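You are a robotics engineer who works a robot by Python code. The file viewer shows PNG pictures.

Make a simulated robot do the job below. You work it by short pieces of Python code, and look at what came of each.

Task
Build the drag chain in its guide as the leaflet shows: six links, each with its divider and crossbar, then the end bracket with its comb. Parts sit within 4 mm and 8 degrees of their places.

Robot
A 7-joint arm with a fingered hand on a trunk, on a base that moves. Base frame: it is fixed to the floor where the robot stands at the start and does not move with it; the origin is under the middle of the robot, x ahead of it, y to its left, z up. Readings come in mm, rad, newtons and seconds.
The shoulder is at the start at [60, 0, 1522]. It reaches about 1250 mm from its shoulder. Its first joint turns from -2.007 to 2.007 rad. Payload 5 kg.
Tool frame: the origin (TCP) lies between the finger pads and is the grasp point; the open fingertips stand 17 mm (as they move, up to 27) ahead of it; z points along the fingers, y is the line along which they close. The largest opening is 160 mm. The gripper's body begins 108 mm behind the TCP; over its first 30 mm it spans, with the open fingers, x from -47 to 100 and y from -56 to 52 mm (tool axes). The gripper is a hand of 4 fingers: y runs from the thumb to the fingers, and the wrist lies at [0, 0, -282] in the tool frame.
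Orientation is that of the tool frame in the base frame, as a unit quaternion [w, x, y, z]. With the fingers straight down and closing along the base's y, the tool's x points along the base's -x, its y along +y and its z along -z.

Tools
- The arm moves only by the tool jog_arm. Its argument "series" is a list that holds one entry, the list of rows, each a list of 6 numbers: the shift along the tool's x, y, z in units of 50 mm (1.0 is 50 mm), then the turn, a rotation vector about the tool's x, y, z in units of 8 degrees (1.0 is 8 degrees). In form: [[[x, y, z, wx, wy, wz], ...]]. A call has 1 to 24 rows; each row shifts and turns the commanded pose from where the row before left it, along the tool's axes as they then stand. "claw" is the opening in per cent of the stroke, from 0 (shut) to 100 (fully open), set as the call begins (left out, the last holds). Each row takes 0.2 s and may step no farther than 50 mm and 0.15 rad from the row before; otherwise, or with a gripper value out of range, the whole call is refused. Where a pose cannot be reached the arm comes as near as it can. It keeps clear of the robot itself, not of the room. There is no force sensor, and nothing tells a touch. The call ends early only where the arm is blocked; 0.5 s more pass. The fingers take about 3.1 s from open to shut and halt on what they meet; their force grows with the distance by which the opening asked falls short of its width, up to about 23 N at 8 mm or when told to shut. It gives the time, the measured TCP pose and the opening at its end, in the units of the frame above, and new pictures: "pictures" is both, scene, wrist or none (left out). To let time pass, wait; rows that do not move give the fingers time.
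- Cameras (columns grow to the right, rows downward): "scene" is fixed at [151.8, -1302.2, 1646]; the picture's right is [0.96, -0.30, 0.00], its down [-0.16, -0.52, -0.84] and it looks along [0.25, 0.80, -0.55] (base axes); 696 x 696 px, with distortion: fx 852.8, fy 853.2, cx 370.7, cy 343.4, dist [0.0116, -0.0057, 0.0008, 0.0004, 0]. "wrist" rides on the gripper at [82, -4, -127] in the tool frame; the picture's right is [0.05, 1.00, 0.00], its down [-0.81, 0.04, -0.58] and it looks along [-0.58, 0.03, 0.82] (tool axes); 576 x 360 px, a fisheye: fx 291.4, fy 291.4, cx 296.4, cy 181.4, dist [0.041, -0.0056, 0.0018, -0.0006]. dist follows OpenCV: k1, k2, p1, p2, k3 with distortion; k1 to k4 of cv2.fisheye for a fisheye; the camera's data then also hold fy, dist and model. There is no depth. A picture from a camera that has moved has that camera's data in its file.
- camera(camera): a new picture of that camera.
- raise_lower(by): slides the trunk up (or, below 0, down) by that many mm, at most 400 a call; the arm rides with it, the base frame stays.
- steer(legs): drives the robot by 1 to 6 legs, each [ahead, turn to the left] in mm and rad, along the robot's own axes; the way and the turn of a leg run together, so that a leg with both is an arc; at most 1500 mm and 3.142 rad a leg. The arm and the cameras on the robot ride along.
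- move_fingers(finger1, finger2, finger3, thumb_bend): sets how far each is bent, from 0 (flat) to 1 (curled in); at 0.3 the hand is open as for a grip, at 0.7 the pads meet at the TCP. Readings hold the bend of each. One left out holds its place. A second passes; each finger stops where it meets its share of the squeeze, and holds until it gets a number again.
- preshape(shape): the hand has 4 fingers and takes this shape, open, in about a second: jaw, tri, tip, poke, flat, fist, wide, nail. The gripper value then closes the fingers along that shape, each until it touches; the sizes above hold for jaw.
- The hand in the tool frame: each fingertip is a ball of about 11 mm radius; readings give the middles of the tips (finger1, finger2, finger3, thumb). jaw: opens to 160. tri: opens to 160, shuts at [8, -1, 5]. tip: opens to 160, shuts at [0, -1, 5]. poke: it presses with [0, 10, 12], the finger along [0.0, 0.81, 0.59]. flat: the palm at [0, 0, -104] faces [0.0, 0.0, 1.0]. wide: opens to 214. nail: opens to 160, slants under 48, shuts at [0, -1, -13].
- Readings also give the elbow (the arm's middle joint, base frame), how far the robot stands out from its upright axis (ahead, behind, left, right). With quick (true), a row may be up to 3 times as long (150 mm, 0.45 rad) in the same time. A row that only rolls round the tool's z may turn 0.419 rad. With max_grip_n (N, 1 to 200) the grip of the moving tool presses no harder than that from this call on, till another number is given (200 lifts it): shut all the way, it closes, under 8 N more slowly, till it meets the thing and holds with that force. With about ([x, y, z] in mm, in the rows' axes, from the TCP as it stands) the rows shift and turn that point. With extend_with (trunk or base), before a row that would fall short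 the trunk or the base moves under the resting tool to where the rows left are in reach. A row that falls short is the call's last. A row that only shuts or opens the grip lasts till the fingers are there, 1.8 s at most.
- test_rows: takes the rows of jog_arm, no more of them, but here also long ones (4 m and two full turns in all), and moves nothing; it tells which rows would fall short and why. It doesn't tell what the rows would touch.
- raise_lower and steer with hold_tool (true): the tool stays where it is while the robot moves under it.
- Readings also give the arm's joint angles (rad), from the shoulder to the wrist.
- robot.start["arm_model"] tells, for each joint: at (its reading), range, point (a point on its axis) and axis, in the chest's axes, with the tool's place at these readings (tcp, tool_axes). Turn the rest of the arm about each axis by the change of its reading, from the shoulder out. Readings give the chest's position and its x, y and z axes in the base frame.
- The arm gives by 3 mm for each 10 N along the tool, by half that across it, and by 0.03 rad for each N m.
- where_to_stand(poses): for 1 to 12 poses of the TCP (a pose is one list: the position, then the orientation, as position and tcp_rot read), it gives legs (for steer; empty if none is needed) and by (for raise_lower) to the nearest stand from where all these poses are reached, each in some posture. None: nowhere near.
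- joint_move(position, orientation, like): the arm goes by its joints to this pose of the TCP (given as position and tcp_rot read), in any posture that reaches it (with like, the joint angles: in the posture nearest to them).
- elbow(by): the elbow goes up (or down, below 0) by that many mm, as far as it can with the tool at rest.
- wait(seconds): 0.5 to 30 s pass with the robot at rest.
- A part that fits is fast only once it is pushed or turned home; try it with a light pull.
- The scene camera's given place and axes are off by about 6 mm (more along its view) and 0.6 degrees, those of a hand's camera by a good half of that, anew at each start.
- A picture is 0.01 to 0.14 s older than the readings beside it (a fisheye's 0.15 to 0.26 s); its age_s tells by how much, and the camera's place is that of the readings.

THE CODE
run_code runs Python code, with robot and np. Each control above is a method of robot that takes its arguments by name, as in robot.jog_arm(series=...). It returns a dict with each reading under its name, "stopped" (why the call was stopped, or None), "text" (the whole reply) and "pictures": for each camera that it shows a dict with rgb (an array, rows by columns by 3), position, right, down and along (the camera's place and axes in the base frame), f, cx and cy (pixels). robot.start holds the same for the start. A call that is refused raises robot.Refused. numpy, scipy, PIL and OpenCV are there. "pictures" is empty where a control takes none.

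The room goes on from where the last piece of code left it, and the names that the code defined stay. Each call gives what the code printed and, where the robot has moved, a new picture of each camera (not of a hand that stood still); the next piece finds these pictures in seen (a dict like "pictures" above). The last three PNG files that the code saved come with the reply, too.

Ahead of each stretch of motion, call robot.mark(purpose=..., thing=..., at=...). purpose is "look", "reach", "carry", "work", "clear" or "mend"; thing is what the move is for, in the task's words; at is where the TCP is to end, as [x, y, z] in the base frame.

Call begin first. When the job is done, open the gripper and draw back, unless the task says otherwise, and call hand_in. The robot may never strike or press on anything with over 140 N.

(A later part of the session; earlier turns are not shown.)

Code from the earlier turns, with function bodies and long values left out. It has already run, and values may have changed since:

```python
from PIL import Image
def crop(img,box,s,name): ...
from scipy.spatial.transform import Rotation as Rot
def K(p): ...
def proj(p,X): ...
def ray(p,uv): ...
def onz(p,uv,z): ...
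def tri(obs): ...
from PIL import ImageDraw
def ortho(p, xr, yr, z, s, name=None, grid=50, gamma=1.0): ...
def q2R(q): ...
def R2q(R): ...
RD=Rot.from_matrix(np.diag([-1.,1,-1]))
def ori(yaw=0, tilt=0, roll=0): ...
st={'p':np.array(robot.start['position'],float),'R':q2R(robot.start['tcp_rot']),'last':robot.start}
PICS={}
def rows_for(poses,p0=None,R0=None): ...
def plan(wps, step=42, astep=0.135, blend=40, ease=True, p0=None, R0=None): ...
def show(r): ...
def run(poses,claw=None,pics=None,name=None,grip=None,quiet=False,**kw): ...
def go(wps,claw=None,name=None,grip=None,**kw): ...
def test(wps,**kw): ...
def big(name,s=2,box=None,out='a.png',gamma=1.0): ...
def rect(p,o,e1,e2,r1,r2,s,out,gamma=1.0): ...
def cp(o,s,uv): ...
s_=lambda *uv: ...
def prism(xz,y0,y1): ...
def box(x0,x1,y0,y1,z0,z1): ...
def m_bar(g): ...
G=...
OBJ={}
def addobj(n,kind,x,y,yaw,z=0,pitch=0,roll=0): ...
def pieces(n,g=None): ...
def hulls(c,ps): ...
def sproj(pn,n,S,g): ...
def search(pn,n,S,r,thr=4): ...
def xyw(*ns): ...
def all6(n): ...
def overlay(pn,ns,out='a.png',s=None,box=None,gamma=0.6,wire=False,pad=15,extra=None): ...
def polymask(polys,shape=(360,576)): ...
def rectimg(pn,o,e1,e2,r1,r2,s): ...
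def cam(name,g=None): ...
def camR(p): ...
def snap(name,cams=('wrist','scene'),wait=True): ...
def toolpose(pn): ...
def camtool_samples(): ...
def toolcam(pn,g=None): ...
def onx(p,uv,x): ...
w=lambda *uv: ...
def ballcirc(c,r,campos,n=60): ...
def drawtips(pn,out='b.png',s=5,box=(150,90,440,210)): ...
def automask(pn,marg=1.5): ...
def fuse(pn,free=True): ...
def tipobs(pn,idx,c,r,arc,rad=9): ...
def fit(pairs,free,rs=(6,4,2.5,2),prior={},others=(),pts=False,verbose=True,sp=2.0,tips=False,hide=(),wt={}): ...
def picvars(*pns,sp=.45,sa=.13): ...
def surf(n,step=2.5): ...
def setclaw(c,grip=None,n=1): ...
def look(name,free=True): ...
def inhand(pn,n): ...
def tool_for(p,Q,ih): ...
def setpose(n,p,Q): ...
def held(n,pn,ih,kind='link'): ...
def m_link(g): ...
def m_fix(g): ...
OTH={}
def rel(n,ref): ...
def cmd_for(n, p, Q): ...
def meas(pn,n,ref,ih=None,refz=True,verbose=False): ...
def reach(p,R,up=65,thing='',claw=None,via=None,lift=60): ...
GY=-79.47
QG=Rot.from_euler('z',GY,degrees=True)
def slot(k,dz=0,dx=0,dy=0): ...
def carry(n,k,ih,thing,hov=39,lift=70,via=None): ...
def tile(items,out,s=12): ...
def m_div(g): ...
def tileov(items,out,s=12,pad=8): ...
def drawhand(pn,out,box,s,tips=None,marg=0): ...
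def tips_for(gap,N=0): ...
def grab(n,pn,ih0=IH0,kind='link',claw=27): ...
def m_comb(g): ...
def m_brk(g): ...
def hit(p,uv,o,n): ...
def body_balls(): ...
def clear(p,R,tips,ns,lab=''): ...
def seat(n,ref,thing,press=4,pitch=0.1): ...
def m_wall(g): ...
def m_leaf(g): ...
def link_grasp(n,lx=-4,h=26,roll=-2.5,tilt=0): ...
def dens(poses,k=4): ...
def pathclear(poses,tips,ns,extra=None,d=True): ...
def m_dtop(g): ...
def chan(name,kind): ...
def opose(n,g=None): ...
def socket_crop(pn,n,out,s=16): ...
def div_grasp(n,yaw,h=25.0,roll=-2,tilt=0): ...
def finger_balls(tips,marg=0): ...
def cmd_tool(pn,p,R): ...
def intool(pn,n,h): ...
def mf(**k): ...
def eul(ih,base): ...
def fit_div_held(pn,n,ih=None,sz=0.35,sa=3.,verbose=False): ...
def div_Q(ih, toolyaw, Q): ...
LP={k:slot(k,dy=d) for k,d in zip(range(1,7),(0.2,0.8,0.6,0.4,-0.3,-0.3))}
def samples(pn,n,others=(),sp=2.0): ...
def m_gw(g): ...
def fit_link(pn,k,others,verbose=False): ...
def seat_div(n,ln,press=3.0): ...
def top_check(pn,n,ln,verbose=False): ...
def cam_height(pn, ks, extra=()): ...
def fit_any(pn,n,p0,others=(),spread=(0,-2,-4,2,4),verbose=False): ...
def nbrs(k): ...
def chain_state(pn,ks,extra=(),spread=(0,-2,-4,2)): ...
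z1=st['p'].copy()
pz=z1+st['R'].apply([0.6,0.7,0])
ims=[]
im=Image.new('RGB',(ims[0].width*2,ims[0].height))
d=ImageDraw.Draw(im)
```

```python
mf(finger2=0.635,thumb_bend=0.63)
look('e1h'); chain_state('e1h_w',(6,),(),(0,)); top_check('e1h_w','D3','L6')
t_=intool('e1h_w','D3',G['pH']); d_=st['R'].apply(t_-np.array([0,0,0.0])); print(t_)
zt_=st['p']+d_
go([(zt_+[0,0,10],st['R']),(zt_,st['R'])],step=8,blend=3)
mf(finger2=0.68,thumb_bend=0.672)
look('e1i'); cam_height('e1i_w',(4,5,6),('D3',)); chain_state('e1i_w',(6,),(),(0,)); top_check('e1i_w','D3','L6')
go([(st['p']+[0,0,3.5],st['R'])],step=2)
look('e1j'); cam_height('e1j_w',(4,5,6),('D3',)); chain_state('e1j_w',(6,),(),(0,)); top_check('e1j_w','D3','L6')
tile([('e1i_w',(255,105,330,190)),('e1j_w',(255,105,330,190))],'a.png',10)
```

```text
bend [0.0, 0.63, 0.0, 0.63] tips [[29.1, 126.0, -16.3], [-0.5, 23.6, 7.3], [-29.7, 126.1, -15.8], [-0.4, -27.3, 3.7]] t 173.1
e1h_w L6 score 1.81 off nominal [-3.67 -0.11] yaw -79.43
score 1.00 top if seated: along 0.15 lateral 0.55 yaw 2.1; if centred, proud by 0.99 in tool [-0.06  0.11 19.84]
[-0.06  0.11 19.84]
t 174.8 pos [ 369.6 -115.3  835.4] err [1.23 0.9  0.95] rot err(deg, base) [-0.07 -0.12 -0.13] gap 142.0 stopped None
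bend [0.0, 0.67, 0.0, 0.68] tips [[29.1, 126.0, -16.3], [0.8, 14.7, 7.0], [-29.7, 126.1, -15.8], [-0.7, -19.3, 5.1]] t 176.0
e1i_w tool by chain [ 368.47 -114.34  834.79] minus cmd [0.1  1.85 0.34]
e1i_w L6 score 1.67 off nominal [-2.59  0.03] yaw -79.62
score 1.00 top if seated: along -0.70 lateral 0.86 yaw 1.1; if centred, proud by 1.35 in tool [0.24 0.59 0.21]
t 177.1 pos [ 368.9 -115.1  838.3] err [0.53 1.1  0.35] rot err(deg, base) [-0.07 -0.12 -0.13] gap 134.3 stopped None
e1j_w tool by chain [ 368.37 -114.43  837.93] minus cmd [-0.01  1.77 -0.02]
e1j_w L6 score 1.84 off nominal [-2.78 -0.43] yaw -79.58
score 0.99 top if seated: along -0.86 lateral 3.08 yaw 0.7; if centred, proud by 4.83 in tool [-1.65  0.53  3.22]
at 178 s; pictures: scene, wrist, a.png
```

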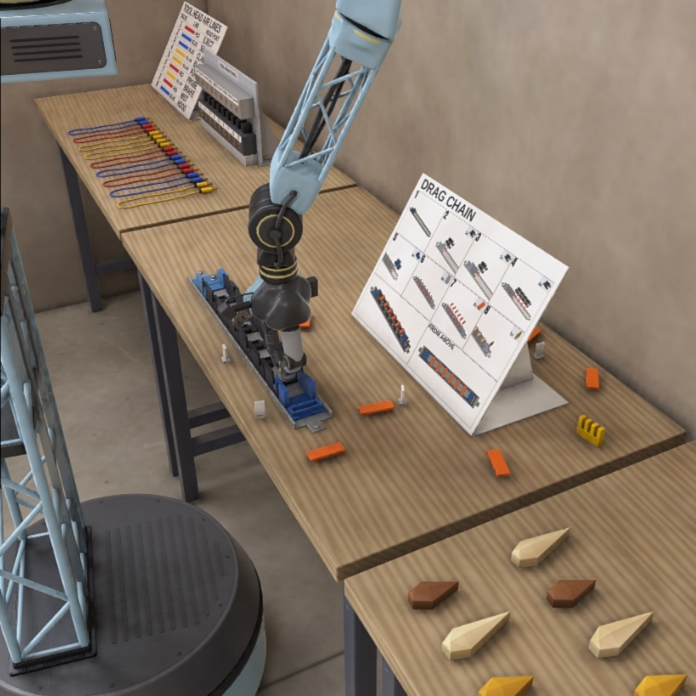

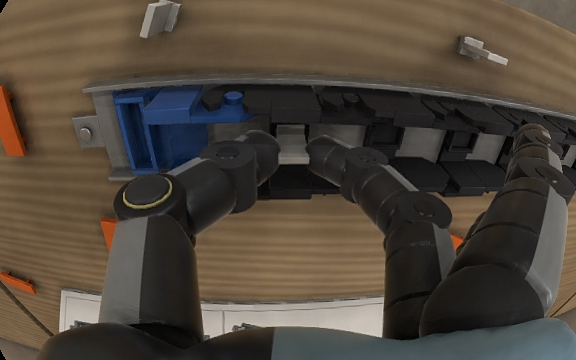

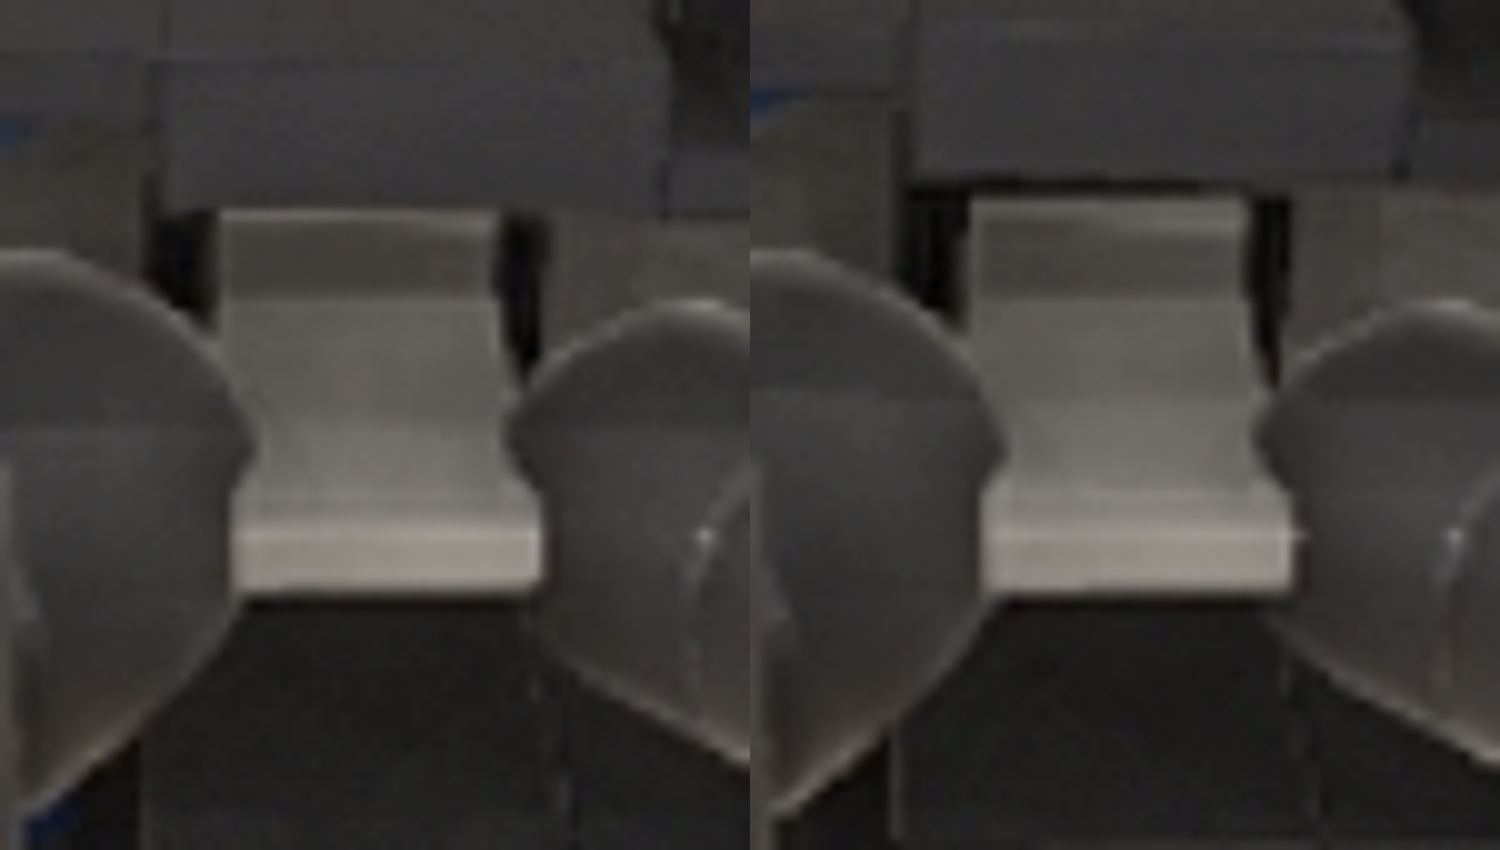

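```python
go([(st['p']-[0,0,4.0],st['R'])],step=2)
robot.mark(purpose='clear',thing='divider',at=(st['p']+[0,0,35]).tolist())
mf(finger2=0.64,thumb_bend=0.635)
look('e1k'); chain_state('e1k_w',(5,6,7),(),(0,)); top_check('e1k_w','D3','L6')
G['fl']=3.9; 
def tips_mf(gap): return [[30,126,-16],[0,gap/2+11,6.5],[-30,126,-16],[0,-gap/2-13,4.3]]
fit([('e1k_w','D2t'),('e1h_w','D2t'),('d1_w','D2t'),('k7_w','D2t')],xyw('D2'),rs=(4,3,2),sp=0.7)
for yaw in(-102,78):
  for h,roll in((25,-4.5),(26,-6),(25,2)):
    p,R=div_grasp('D2',yaw,h=h,roll=roll)
    for gap in(23,12): clear(p,R,tips_mf(gap),['E1','L6'],str((yaw,h,roll,gap)))
```

```text
t 178.8 pos [ 368.2 -114.8  834.7] err [-0.17  1.4   0.75] rot err(deg, base) [-0.07 -0.12 -0.13] gap 134.3 stopped None
bend [0.0, 0.64, 0.0, 0.62] tips [[29.1, 126.0, -16.3], [-0.8, 23.1, 6.3], [-29.7, 126.1, -15.8], [-0.2, -27.6, 3.8]] t 179.9
e1k_w L5 score 1.83 off nominal [-2.99 -0.62] yaw -79.27
e1k_w L6 score 1.69 off nominal [-3.19  0.2 ] yaw -79.26
e1k_w E1 score 1.94 off nominal [-2.98  0.3 ] yaw -79.22
score 1.00 top if seated: along 0.07 lateral 0.31 yaw 0.3; if centred, proud by 0.49 in tool [ 0.41 -0.01 -0.59]
n 381 med 0.55 D2.x=312.38(0.06) D2.y=-195.84(0.03) D2.yaw=-11.13(0.34)
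(-102, 25, -4.5, 23) table [44.8 14.3 44.8 10.8] E1:[21.6 -1.3 47.7 51.1] L6:[40.7 24.7 86.6 52.5]
(-102, 25, -4.5, 12) table [44.8 13.9 44.8 11.2] E1:[21.6 -0.5 47.7 46. ] L6:[40.7 24.9 86.6 48. ]
(-102, 26, -6, 23) table [49.1 15.9 49.1 11.2] E1:[24.4 -0.4 50.5 51. ] L6:[42.6 25.  87.9 52.5]
(-102, 26, -6, 12) table [49.1 15.3 49.1 11.7] E1:[24.4  0.6 50.5 46. ] L6:[42.6 25.3 87.9 48. ]
(-102, 25, 2, 23) table [30.6 11.7 30.6 13.6] E1:[14.  -2.3 39.7 51.1] L6:[36.2 24.4 83.3 52.5]
(-102, 25, 2, 12) table [30.6 11.9 30.6 13.4] E1:[14.  -2.4 39.7 46. ] L6:[36.2 24.3 83.3 48. ]
(78, 25, -4.5, 23) table [44.8 14.3 44.8 10.8] E1:[115.6  51.3 102.8  -2.2] L6:[122.5  52.9  99.8  22.6]
(78, 25, -4.5, 12) table [44.8 13.9 44.8 11.2] E1:[115.6  46.2 102.8   0.1] L6:[122.5  48.5  99.8  23.1]
(78, 26, -6, 23) table [49.1 15.9 49.1 11.2] E1:[115.3  51.3 102.9  -2.3] L6:[122.6  52.9  99.9  22.6]
(78, 26, -6, 12) table [49.1 15.3 49.1 11.7] E1:[115.3  46.2 102.9  -0. ] L6:[122.6  48.5  99.9  23.2]
(78, 25, 2, 23) table [30.6 11.7 30.6 13.6] E1:[119.6  51.2 105.8   0.3] L6:[125.1  52.8 102.3  23.1]
(78, 25, 2, 12) table [30.6 11.9 30.6 13.4] E1:[119.6  46.1 105.8   3.1] L6:[125.1  48.4 102.3  23.8]
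at 180 s; pictures: scene, wrist
```

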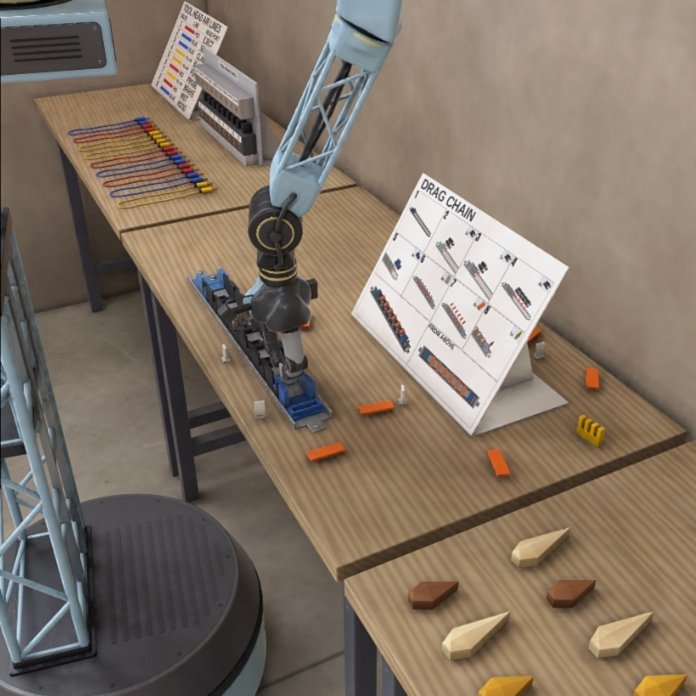

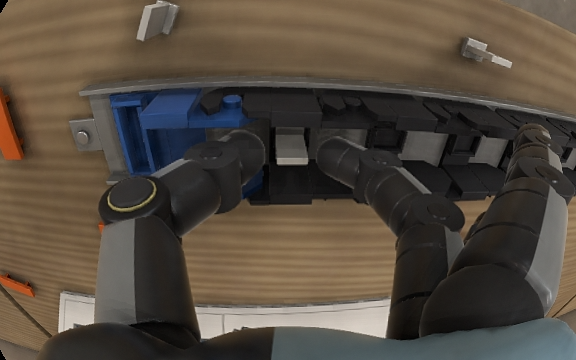

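```python
def ori2(yaw,lean,roll): return Rot.from_euler('z',yaw,degrees=True)*RD*Rot.from_euler('y',-lean,degrees=True)*Rot.from_euler('x',roll,degrees=True)
for yaw,tl,roll,dy in[(-101.5,-15,-4.5,0),(-101.5,-15,-4.5,-4),(-101.5,-20,-4.5,-4),(-101.5,-12,-5,-5),(78.5,15,0,0),(78.5,15,0,-4),(78.5,10,0,-4)]:
    R=ori(yaw+dy,tl,roll); p=opose('D2')[0]+[0,0,25.5]-R.apply([0,0,5.2])
    for gap in(23,): clear(p,R,tips_mf(gap),['E1','D2'],str((yaw+dy,tl,roll,gap)))
    Rp=ori(-169.5,tl,roll); pp_=LP[5]+[0,0,29.5]-Rp.apply([0,0,5.2]); clear(pp_,Rp,tips_mf(24),['L4','L5','L6','E1','D3'],'   place')
```

```text
(-101.5, -15, -4.5, 23) table [52.2 15.  36.7 11.5] E1:[29.8  2.7 47.4 50.9] D2:[87.3  3.6 87.1  3.6]
   place table [58.5 21.3 43.  17.8] L4:[107.5  34.   97.4   7.8] L5:[66.6 11.3 56.3  3.6] L6:[29.9  5.  18.5 31.7] E1:[21.2 31.8  8.5 91.2] D3:[49.1  7.4 50.4 65.8]
(-105.5, -15, -4.5, 23) table [52.2 15.  36.7 11.5] E1:[33.4  5.1 52.9 50.2] D2:[87.3  3.6 87.3  3.5]
   place table [58.5 21.3 43.  17.8] L4:[107.5  34.   97.4   7.8] L5:[66.6 11.3 56.3  3.6] L6:[29.9  5.  18.5 31.7] E1:[21.2 31.8  8.5 91.2] D3:[49.1  7.4 50.4 65.8]
(-105.5, -20, -4.5, 23) table [53.9 15.  33.4 11.6] E1:[36.3  6.2 52.3 50.2] D2:[87.3  3.6 87.4  3.5]
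   place table [60.2 21.3 39.7 17.8] L4:[107.8  34.   95.8   6.5] L5:[68.2 10.  54.7  2.5] L6:[31.9  3.8 16.8 31.7] E1:[23.1 31.   6.9 91.2] D3:[49.2  7.4 50.5 65.8]
(-106.5, -12, -5, 23) table [52.2 15.2 39.7 11.3] E1:[33.3  5.2 55.1 50. ] D2:[87.3  3.5 87.4  3.5]
   place table [58.4 21.5 46.  17.5] L4:[106.4  34.   98.2   8.5] L5:[65.9 11.6 57.5  4.2] L6:[29.5  5.5 20.2 31.7] E1:[21.1 32.6 10.7 91.1] D3:[49.4  7.7 50.7 65.8]
(78.5, 15, 0, 23) table [27.2 13.3 42.8 13.4] E1:[121.7  51.1 112.1   3. ] D2:[86.9  3.6 87.   3.6]
   place table [33.5 19.5 49.  19.7] L4:[ 98.8  33.7 108.2   9.8] L5:[54.5 11.  63.9  3.9] L6:[11.6  6.4 22.9 31.9] E1:[-2.1 29.7 11.7 91.3] D3:[45.4  3.5 46.5 65.8]
(74.5, 15, 0, 23) table [27.2 13.3 42.8 13.4] E1:[122.5  50.4 110.9   5.1] D2:[86.8  3.5 87.   3.5]
   place table [33.5 19.5 49.  19.7] L4:[ 98.8  33.7 108.2   9.8] L5:[54.5 11.  63.9  3.9] L6:[11.6  6.4 22.9 31.9] E1:[-2.1 29.7 11.7 91.3] D3:[45.4  3.5 46.5 65.8]
(74.5, 10, 0, 23) table [30.2 13.2 40.6 13.4] E1:[121.3  50.4 108.7   4. ] D2:[86.7  3.5 86.9  3.5]
   place table [36.5 19.5 46.9 19.7] L4:[100.5  33.8 106.8  11.1] L5:[56.1 11.5 62.4  5. ] L6:[13.5  7.4 21.2 31.9] E1:[-0.1 30.5  9.6 91.2] D3:[45.4  3.7 46.6 65.8]
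at 180 s; pictures: none, as the robot has not moved
```

```python
import inspect
print(st.keys()); print(st['p'],st['R'].as_quat())
print(list(OBJ.items()))
print({k:np.round(v,2) for k,v in LP.items()})
print(list(PICS.keys())[-10:])
```

```text
dict_keys(['p', 'R', 'last'])
[ 368.37 -116.2   833.95] [-0.1   0.99  0.04  0.  ]
[('La', 'link'), ('Lb', 'link'), ('Lc', 'link'), ('Ld', 'link'), ('Le', 'link'), ('Lf', 'link'), ('La2', 'link'), ('F', 'fix'), ('Lb2', 'link'), ('L1', 'link'), ('F2', 'fix'), ('L2', 'link'), ('D1', 'dv'), ('D2', 'dv'), ('D3', 'dv'), ('D4', 'dv'), ('D5', 'dv'), ('B1', 'bar'), ('B2', 'bar'), ('B3', 'bar'), ('B4', 'bar'), ('B5', 'bar'), ('B6', 'bar'), ('L3', 'link'), ('L4', 'link'), ('L5', 'link'), ('C', 'comb'), ('E', 'brk'), ('LF', 'leaf'), ('L6', 'link'), ('W', 'wall'), ('E1', 'brk'), ('D1t', 'dtop'), ('D2t', 'dtop'), ('D3t', 'dtop'), ('D4t', 'dtop'), ('D5t', 'dtop'), ('D6t', 'dtop'), ('D6', 'dv'), ('Lx', 'link'), ('GW', 'gw')]
{1: array([311.74, 186.82, 802.6 ]), 2: array([323.35, 126.53, 802.6 ]), 3: array([334.29,  66.01, 802.6 ]), 4: array([345.01,   5.65, 802.6 ]), 5: array([355.65, -54.92, 802.6 ]), 6: array([ 367.48, -115.28,  802.6 ]), 7: array([ 379.01, -176.2 ,  802.6 ])}
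['e1g_w', 'e1g_s', 'e1h_w', 'e1h_s', 'e1i_w', 'e1i_s', 'e1j_w', 'e1j_s', 'e1k_w', 'e1k_s']
at 180 s; pictures: none, as the robot has not moved
```

```python
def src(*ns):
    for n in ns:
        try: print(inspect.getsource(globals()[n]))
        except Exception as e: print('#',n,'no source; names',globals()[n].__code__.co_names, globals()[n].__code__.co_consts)
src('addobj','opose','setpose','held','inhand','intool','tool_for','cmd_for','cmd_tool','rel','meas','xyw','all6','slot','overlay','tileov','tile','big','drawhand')
```

```text
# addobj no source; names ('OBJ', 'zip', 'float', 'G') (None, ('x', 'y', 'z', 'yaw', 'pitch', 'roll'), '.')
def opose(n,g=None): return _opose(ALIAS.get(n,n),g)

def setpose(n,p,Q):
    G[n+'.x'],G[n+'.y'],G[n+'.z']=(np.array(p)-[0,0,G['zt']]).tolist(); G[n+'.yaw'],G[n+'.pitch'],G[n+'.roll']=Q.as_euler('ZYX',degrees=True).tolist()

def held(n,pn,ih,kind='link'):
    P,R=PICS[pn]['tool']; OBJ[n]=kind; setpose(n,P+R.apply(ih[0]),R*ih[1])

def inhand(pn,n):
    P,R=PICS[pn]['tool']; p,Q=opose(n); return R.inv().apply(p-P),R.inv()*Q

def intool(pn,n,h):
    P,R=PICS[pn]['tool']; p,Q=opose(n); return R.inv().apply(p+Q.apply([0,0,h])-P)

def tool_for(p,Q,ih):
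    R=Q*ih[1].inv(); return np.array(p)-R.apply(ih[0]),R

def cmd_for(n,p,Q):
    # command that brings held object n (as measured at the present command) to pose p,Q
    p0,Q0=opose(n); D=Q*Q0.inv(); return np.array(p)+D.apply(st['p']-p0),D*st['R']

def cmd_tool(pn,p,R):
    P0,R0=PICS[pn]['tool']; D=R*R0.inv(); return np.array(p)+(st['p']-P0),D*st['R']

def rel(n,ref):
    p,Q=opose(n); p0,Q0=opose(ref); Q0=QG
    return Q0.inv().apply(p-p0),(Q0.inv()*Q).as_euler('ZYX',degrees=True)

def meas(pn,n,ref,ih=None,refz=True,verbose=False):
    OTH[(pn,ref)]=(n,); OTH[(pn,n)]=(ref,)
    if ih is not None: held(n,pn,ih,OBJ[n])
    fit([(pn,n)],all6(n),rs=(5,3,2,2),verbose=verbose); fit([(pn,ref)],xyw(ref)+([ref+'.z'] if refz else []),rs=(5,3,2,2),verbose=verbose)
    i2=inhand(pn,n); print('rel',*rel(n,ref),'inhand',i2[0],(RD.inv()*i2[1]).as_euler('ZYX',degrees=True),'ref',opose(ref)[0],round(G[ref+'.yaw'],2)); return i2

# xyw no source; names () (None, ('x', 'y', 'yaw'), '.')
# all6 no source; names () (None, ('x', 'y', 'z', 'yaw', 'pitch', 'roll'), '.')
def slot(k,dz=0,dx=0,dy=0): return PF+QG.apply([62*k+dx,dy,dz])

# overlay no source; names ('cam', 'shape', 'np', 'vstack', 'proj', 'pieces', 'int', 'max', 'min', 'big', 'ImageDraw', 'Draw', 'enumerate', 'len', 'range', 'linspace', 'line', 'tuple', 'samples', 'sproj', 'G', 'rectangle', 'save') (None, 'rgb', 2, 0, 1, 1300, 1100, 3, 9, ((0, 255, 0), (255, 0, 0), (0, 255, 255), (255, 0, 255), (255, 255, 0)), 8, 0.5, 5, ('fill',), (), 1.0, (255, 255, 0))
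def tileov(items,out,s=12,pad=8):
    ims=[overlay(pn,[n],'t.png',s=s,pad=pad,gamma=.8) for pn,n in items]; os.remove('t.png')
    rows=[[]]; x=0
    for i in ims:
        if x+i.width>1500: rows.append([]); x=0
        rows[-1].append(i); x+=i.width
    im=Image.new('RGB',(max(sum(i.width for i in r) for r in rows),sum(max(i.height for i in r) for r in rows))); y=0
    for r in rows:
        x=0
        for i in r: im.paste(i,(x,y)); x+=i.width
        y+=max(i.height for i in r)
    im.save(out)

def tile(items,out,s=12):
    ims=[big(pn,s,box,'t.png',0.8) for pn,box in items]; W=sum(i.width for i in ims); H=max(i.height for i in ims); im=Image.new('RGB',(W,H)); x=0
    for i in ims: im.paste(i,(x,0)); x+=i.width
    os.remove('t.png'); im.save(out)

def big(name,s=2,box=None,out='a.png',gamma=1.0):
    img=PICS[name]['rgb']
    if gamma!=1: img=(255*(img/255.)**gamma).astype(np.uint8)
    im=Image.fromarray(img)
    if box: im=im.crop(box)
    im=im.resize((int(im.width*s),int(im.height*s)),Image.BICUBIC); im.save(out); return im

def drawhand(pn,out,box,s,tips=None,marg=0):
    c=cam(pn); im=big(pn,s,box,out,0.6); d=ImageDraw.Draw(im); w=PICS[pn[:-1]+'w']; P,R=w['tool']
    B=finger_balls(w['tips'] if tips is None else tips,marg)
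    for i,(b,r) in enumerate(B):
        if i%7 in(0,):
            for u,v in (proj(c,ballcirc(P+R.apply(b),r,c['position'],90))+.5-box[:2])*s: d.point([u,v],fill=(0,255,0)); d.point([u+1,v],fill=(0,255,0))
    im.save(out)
at 180 s; pictures: none, as the robot has not moved
```

```python
snap('cur',wait=False)
big('cur_s',2,None,'a.png',0.8); big('cur_w',2,None,'b.png',0.8)
print({k:round(v,2) for k,v in G.items() if '.' not in k})
print(st['last']['text'])
print([k for k in PICS if k.endswith('_w')])
```

```text
{'P': 62.0, 'H': 35.0, 'R': 15.65, 'c': 9.86, 'm': 11.97, 's': 5.75, 'sb': 12.06, 'yi': 19.98, 'ym': 23.69, 'yo': 28.05, 'ht': 32.26, 'pr': 4.88, 'ch': 3.34, 'hc': 4.86, 'yp': 27.85, 'fl': 3.9, 'bw': 19.01, 'bl': 55.32, 'b0': 7.85, 'b1': 11.82, 'zt': 800.32, 'wtx': 2.54, 'wty': 3.59, 'wtz': 0.78, 'wrx': 0.21, 'wry': -0.01, 'wrz': -0.04, 'stx': 4.13, 'sty': -6.26, 'stz': -0.69, 'srx': -0.25, 'sry': -0.06, 'srz': 0.21, 'wf': 1.0, 'wk': 0.0, 'sf': 1.0, 'sk': 0.0, 'm2': 12.0, 'ffl': 4, 'fL': 50, 'fw': 27.9, 'fh': 4, 'yn': 24.38, 'e0': 0.0, 'e1': 35.1, 'cz': 10.87, 'hx': 10.73, 'ph': 17.3, 'sl': 12, 'sw': 9.59, 'sh': 7.33, 'dl': 15.8, 'dw': 10.9, 'dh': 4.0, 'pl': 15.8, 'pt': 3.6, 'pH': 29.3, 'cL': 43.9, 'cT': 6.68, 'cW': 5.52, 'cB': 15.61, 'cH': 34.17, 'eL': 45.32, 'eW': 27.81, 'eh': 4.36, 'e_0': 22.0, 'e_1': 40.37, 'esw': 26.34, 'esh': 11.56}
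time: 180.4
position: [368.2, -114.8, 834.5]
tcp_rot: [0.006, -0.096, 0.994, 0.043]
finger_gap: 142.4
shape: fingers
bend: [0.0, 0.64, 0.0, 0.63]
fingertips: [[29.1, 126.0, -16.3], [-0.8, 23.1, 6.3], [-29.7, 126.1, -15.8], [-0.2, -27.6, 3.8]]
joint angles: [0.41, 1.433, -0.01, 2.162, -0.218, -0.433, -1.976]
elbow: [517.8, -200.0, 1551.9]
trunk travel left (down, up): [-877.0, 113.0]
robot x, y, heading: [-3.2, 0.3, 0.002]
stands out: [611.0, 310.0, 350.0, 350.0]
chest position: [-0.8, 1.0, 1522.6]
chest axes: [[1.0, 0.0, -0.0001], [0.0, 1.0, 0.0], [0.0001, 0.0, 1.0]]
['s0_w', 'l1_w', 'l2_w', 'l3_w', 'l3b_w', 'l3c_w', 'p1_w', 'g1_w', 'h1_w', 'h2_w', 'h3_w', 'h4_w', 'h5_w', 'h6_w', 'h7_w', 'h8_w', 'h9_w', 'h10_w', 'h11_w', 'r1_w', 'g2_w', 'k2_w', 'k2b_w', 'k2c_w', 'r2_w', 'g3_w', 'k3_w', 'k3b_w', 'r3_w', 'g4_w', 'k4_w', 'k4b_w', 'r4_w', 'g5_w', 'k5_w', 'k5b_w', 'r5_w', 'p6_w', 'g6_w', 'k6_w', 'k6b_w', 'r6_w', 'p7_w', 'g7_w', 'k7_w', 'k7b_w', 'r7_w', 'd1_w', 'd1b_w', 'd1c_w', 'e1_w', 'e1b_w', 'e1c_w', 'e1d_w', 'e1e_w', 'e1f_w', 'e1g_w', 'e1h_w', 'e1i_w', 'e1j_w', 'e1k_w', 'cur_w']
at 180 s; pictures: a.png, b.png
```

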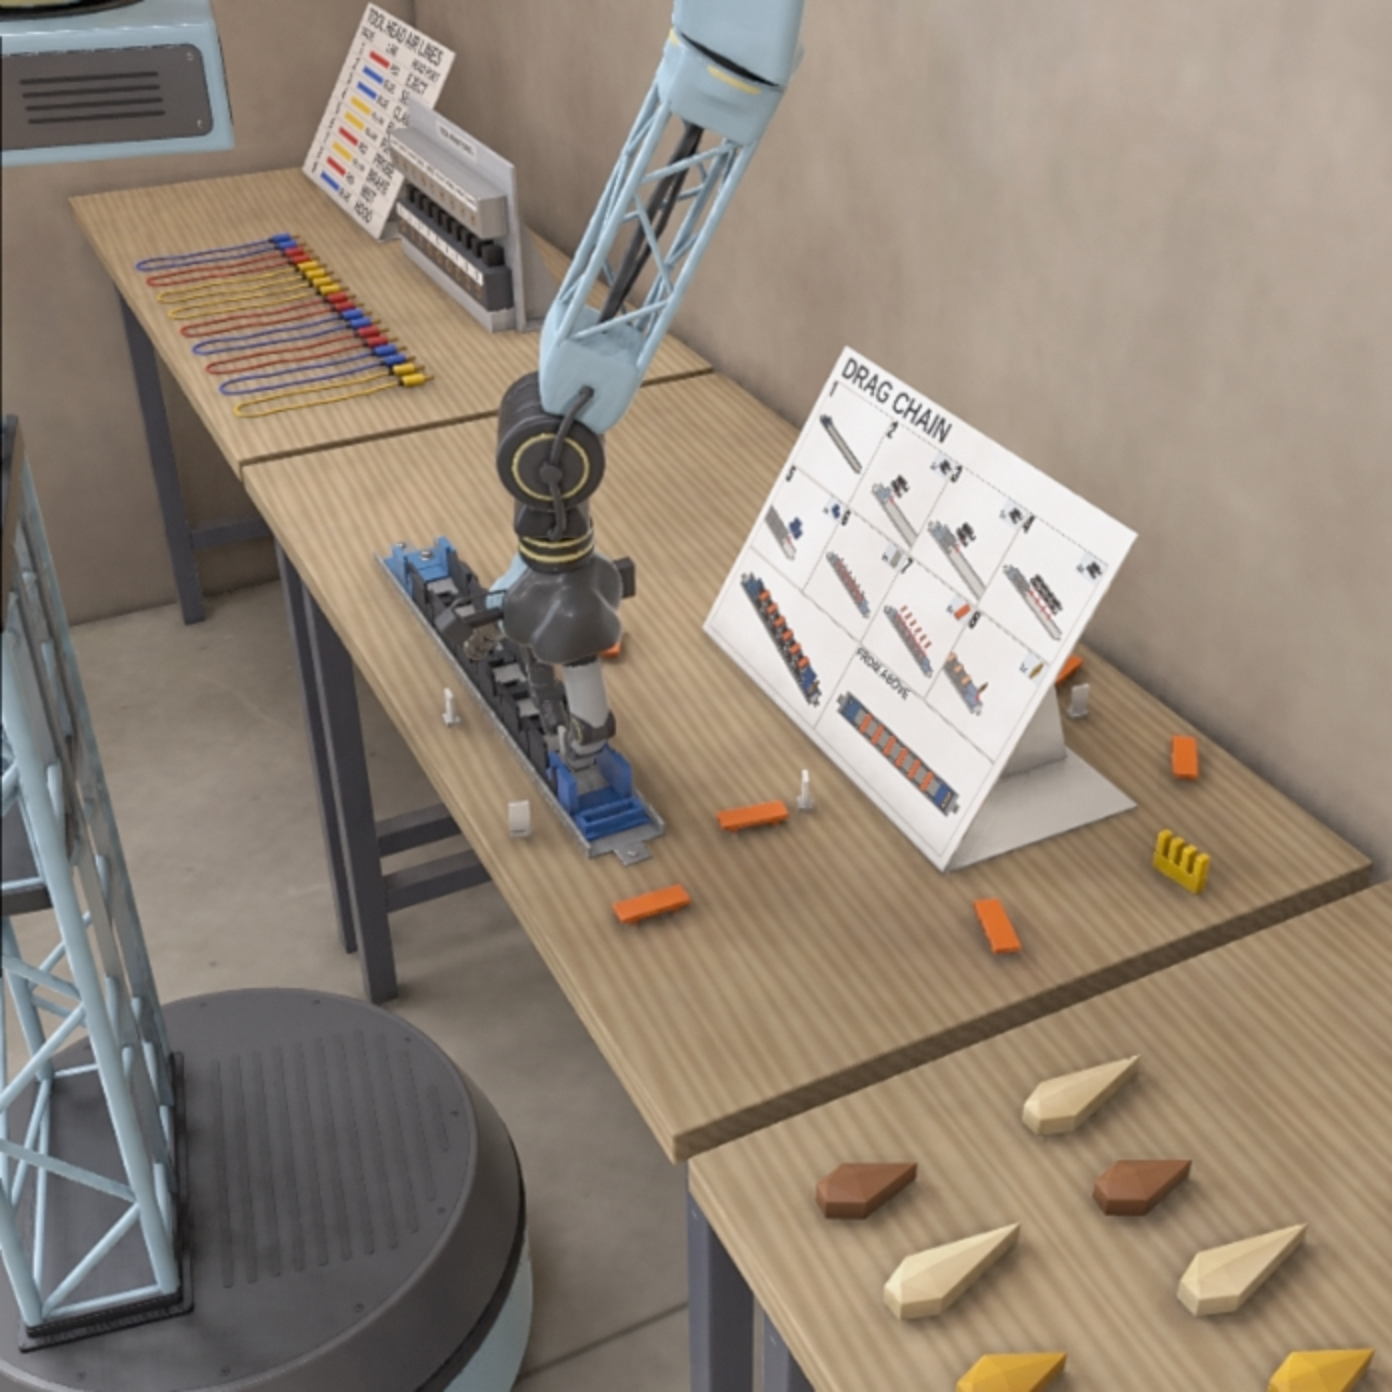

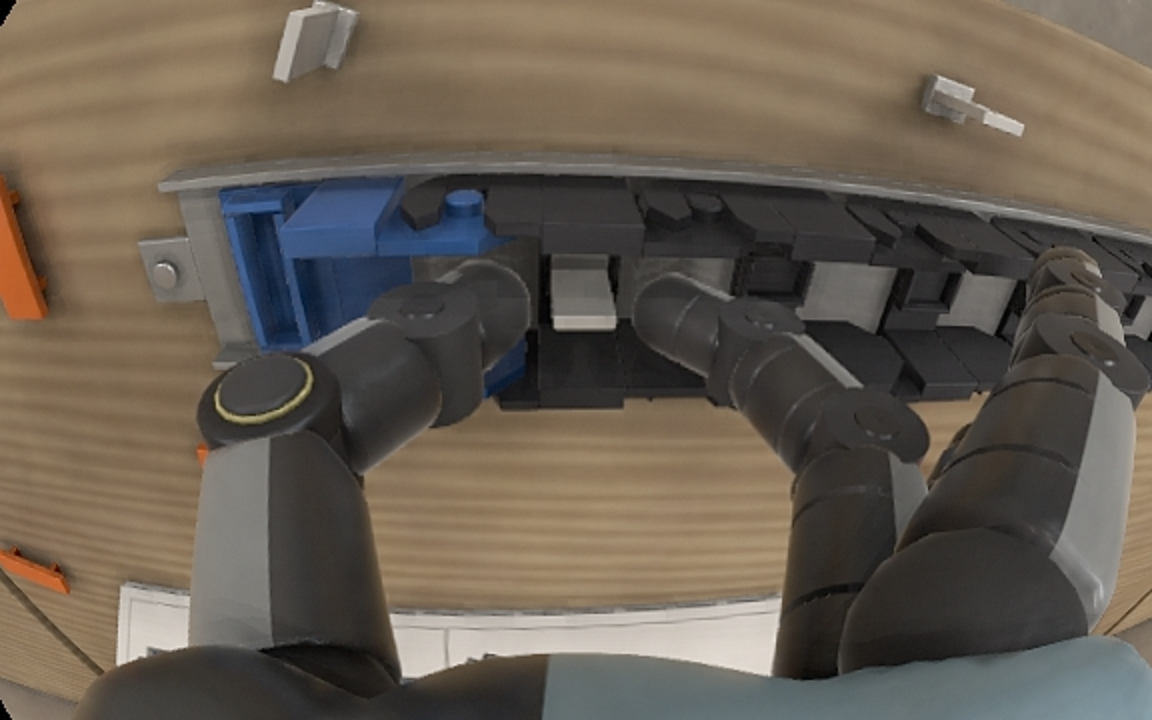

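```python
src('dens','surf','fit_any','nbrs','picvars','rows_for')
R=ori(-106.5,-12,-5); p=opose('D2')[0]+[0,0,25.5]-R.apply([0,0,5.2])
print(p, opose('D2')[0], G['D2.yaw'])
for k in range(1,7): setpose('L%d'%k,LP[k],QG)
print(opose('E1')[0],LP[7])
clear(p,R,tips_mf(25),['E1','L6','GW','D2'],'grasp')
up=st['p']+[0,0,50]
W=[(up,st['R']),(p+[0,0,62],ori(-95,-8,-5)),(p+[0,0,30],R)]
PP=plan(W,blend=25); print(len(PP))
pathclear(PP[1:],tips_mf(25),['E1','L6','L5','D3','D2','D1','LF'])
test(PP)
```

```text
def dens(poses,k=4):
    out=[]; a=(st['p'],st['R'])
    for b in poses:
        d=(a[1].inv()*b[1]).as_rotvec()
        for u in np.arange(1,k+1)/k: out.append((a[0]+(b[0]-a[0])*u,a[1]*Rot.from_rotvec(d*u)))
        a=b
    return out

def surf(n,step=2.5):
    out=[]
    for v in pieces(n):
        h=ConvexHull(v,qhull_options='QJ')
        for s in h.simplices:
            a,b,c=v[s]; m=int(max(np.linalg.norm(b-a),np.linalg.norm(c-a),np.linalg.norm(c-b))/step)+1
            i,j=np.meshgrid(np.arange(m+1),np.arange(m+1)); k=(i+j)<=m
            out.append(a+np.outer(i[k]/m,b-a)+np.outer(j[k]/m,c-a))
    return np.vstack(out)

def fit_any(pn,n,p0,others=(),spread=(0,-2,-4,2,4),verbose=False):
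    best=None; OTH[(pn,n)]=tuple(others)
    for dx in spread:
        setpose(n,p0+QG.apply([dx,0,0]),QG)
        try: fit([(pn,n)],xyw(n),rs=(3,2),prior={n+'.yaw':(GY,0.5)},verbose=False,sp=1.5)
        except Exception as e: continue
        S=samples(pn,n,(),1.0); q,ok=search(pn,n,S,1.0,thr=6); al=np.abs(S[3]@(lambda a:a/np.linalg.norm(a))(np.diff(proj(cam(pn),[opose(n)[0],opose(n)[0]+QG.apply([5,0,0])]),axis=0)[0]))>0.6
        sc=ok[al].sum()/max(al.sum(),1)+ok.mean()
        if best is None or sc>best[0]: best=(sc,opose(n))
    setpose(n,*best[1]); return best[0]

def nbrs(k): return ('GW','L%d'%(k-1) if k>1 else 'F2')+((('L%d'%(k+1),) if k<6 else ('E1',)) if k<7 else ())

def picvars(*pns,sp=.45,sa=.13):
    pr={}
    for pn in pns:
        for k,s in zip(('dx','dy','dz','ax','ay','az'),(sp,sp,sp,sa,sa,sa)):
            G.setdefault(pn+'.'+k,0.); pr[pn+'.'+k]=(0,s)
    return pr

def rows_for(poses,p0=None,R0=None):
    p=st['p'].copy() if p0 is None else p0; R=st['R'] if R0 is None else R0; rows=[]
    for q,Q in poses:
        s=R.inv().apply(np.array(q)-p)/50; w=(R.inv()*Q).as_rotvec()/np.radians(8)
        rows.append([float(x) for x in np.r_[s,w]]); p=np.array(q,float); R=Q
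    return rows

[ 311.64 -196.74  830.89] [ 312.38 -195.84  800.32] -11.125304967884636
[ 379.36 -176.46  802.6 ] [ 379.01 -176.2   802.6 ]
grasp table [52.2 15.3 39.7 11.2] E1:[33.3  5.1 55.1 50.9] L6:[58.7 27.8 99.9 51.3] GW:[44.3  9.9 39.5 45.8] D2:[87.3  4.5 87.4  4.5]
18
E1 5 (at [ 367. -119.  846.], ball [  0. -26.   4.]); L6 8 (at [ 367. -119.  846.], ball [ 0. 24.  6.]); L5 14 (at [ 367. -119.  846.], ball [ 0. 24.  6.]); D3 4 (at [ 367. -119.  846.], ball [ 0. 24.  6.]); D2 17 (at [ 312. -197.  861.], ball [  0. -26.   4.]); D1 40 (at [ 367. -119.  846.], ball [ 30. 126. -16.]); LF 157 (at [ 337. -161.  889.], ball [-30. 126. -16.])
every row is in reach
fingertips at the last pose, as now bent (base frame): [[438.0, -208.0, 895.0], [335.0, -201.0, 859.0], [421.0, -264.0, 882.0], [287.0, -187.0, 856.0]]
at 180 s; pictures: scene, wrist
```

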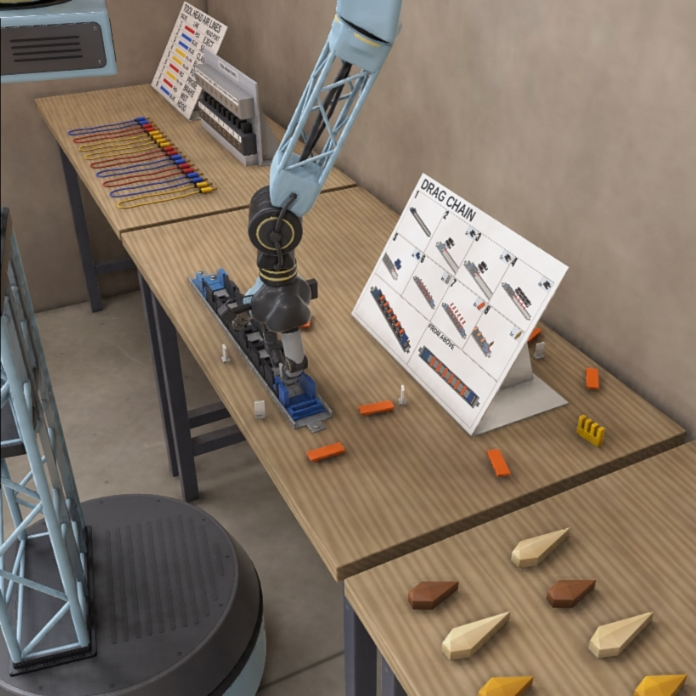

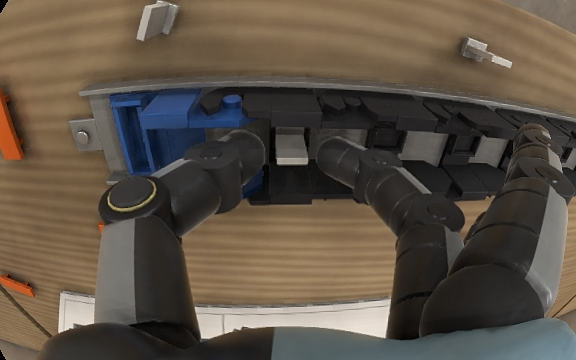

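```python
robot.mark(purpose='clear',thing='divider',at=(st['p']+[0,0,35]).tolist())
R=ori(-106.5,-12,-5); p=opose('D2')[0]+[0,0,25.5]-R.apply([0,0,5.2])
W=[(st['p']+[0,0,58],st['R']),(p+[0,0,62],ori(-95,-8,-5)),(p+[0,0,27],R)]
PP=plan(W,blend=22)
for q in PP: print(q[0].round(1),end=' ')
run(PP[:2],quiet=True) if False else None
robot.mark(purpose='reach',thing='divider',at=p.tolist())
run(PP); look('d2')
OTH[('d2_w','D2')]=(); 
fit([('d2_w','D2'),('d2_w','D2t')],xyw('D2'),rs=(4,3,2,1.5),sp=0.7)
print(PICS['d2_w']['tool'][0]-st['p'])
tileov([('d2_w','D2'),('d2_w','D2t')],'a.png',s=12,pad=14)
```

```text
[ 368.4 -116.2  856.7] [ 363.1 -123.7  889.3] [ 361.  -126.7  890.9] [ 358.5 -130.2  891.8] [ 355.6 -134.3  892.2] [ 351.6 -140.1  892.2] [ 347.5 -145.8  892.3] [ 343.5 -151.6  892.4] [ 339.4 -157.3  892.4] [ 335.4 -163.1  892.5] [ 331.3 -168.8  892.6] [ 327.2 -174.6  892.6] [ 323.2 -180.3  892.7] [ 320.4 -184.3  892.7] [ 318.5 -187.   892.3] [ 315.3 -191.6  890. ] [ 311.6 -196.7  867.7] [ 311.6 -196.7  857.9] t 184.5 pos [ 311.2 -194.9  859.2] err [-0.44  1.84  1.31] rot err(deg, base) [0.07 0.29 0.29] gap 142.4 stopped None
n 234 med 0.18 D2.x=312.09(0.04) D2.y=-196.87(0.04) D2.yaw=-12.40(0.45)
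[-0.04  0.93  1.05]
at 185 s; pictures: scene, wrist, a.png
```

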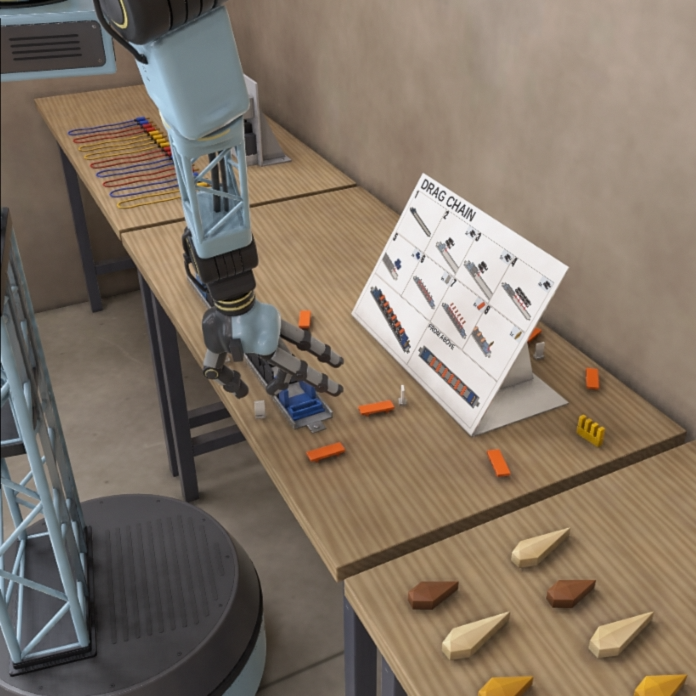

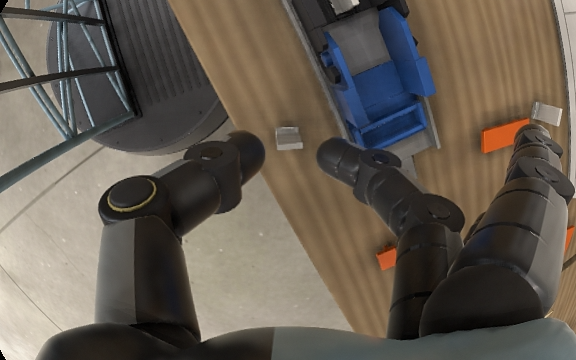

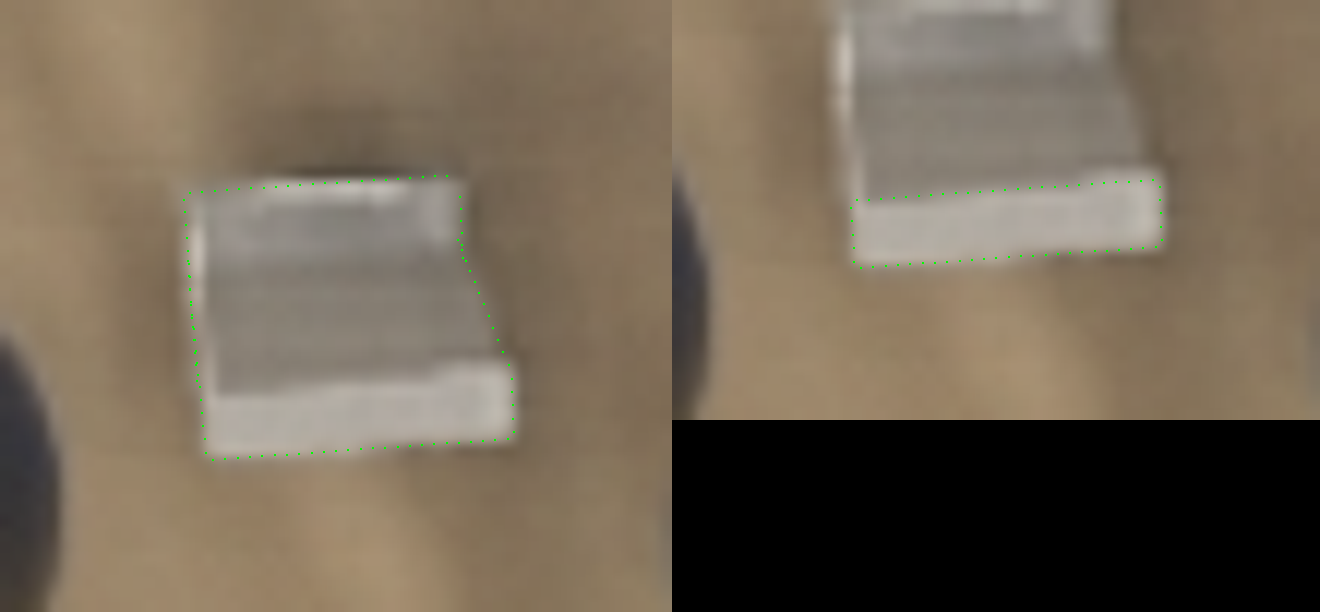

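```python
R=ori(-106.0,-12,-5); p=opose('D2')[0]+[0,0,25.3]-R.apply([0,0.0,5.2])
clear(p,R,PICS['d2_w']['tips'],['E1','L6','GW','D2'],'grasp')
pc,Rc=cmd_tool('d2_w',p,R); print(pc,st['p'])
robot.mark(purpose='reach',thing='divider',at=pc.tolist())
run([(pc+[0,0,16],Rc),(pc+[0,0,6],Rc),(pc,Rc)])
look('d2b')
fit([('d2b_w','D2'),('d2b_w','D2t')],xyw('D2'),rs=(3,2,1.5),sp=0.7)
print(intool('d2b_w','D2',25.3))
big('d2b_w',4,(180,80,420,240),'a.png',0.8)
```

```text
grasp table [52.1 15.1 39.4 11.3] E1:[33.5  6.7 54.8 53.5] L6:[59.3 29.6 99.7 54. ] GW:[44.  10.5 39.2 48.3] D2:[86.9  4.1 87.1  6.7]
[ 311.39 -198.71  829.64] [ 311.64 -196.74  857.89]
t 185.9 pos [ 311.  -196.8  830.6] err [-0.39  1.91  0.96] rot err(deg, base) [0.14 0.26 0.05] gap 142.4 stopped None
n 282 med 0.25 D2.x=312.60(0.04) D2.y=-196.69(0.03) D2.yaw=-10.01(0.35)
[0.77 0.65 5.28]
at 186 s; pictures: scene, wrist, a.png
```

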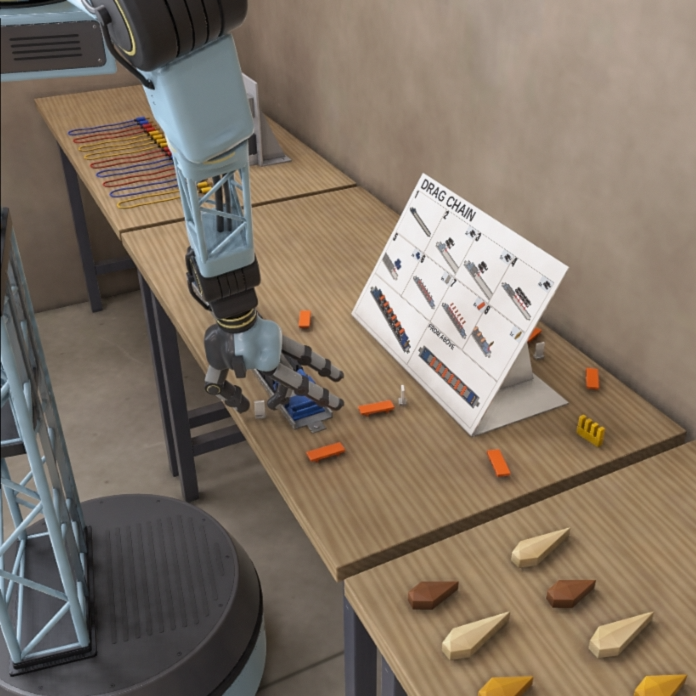

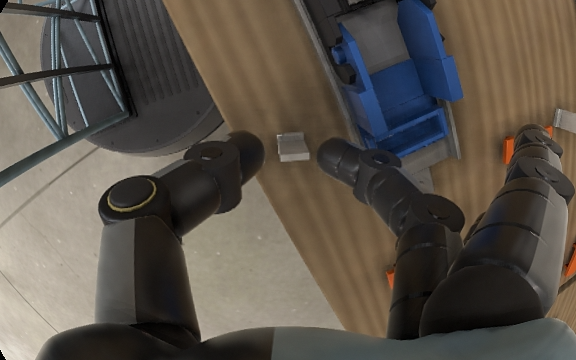

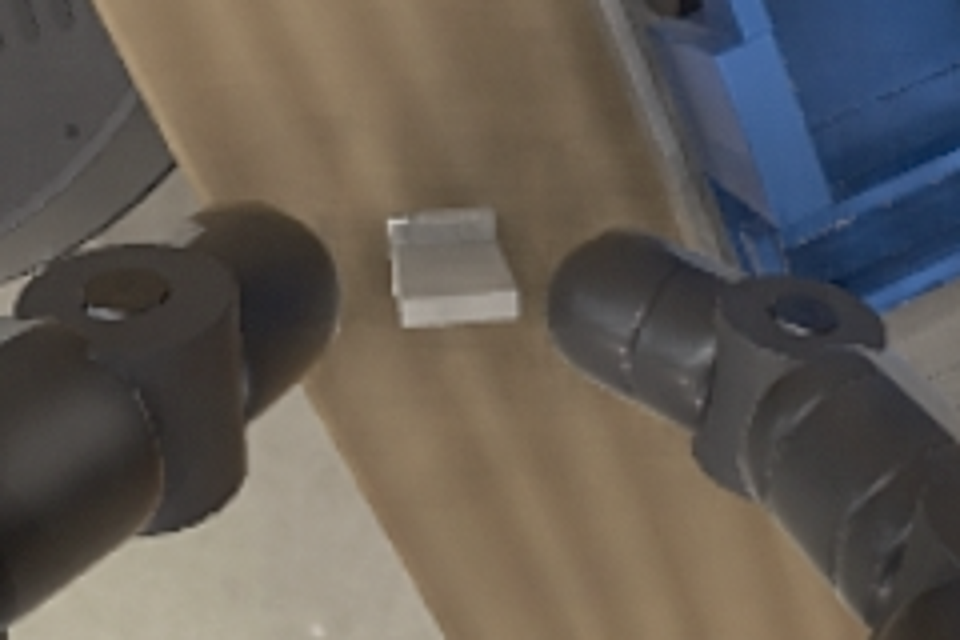

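```python
Rc2=Rot.from_euler('z',1.5,degrees=True)*st['R']
run([(st['p']+st['R'].apply([0.7,0.6,0]),Rc2)],quiet=True)
mf(finger1=0,finger2=0.68,finger3=0,thumb_bend=0.672)
look('d2c',free=False)
ih=fit_div_held('d2c_w','D2',verbose=True)
print(opose('D2')[0],G['D2.yaw'],G['D2.pitch'],G['D2.roll'])
overlay('d2c_w',['D2','D2t'],'a.png',s=10,pad=30)
```

```text
bend [0.0, 0.67, 0.0, 0.68] tips [[29.1, 126.0, -16.3], [-0.4, 14.7, 7.5], [-29.7, 126.1, -15.8], [-0.3, -19.3, 4.7]] t 188.3
n 170 med 0.32 D2.x=313.00(0.16) D2.y=-195.63(0.12) D2.z=0.04(0.34) D2.yaw=-11.54(0.52) D2.pitch=-0.14(0.46) D2.roll=-0.53(0.19)
D2 inhand foot [-5.45 -2.24 30.33] top [0.88 0.22 1.83] ang [2.89 5.56] [12.37  4.81]
[ 313.   -195.63  800.36] -11.537806150052523 -0.14290301858331633 -0.5286366225608202
at 189 s; pictures: scene, wrist, a.png
```

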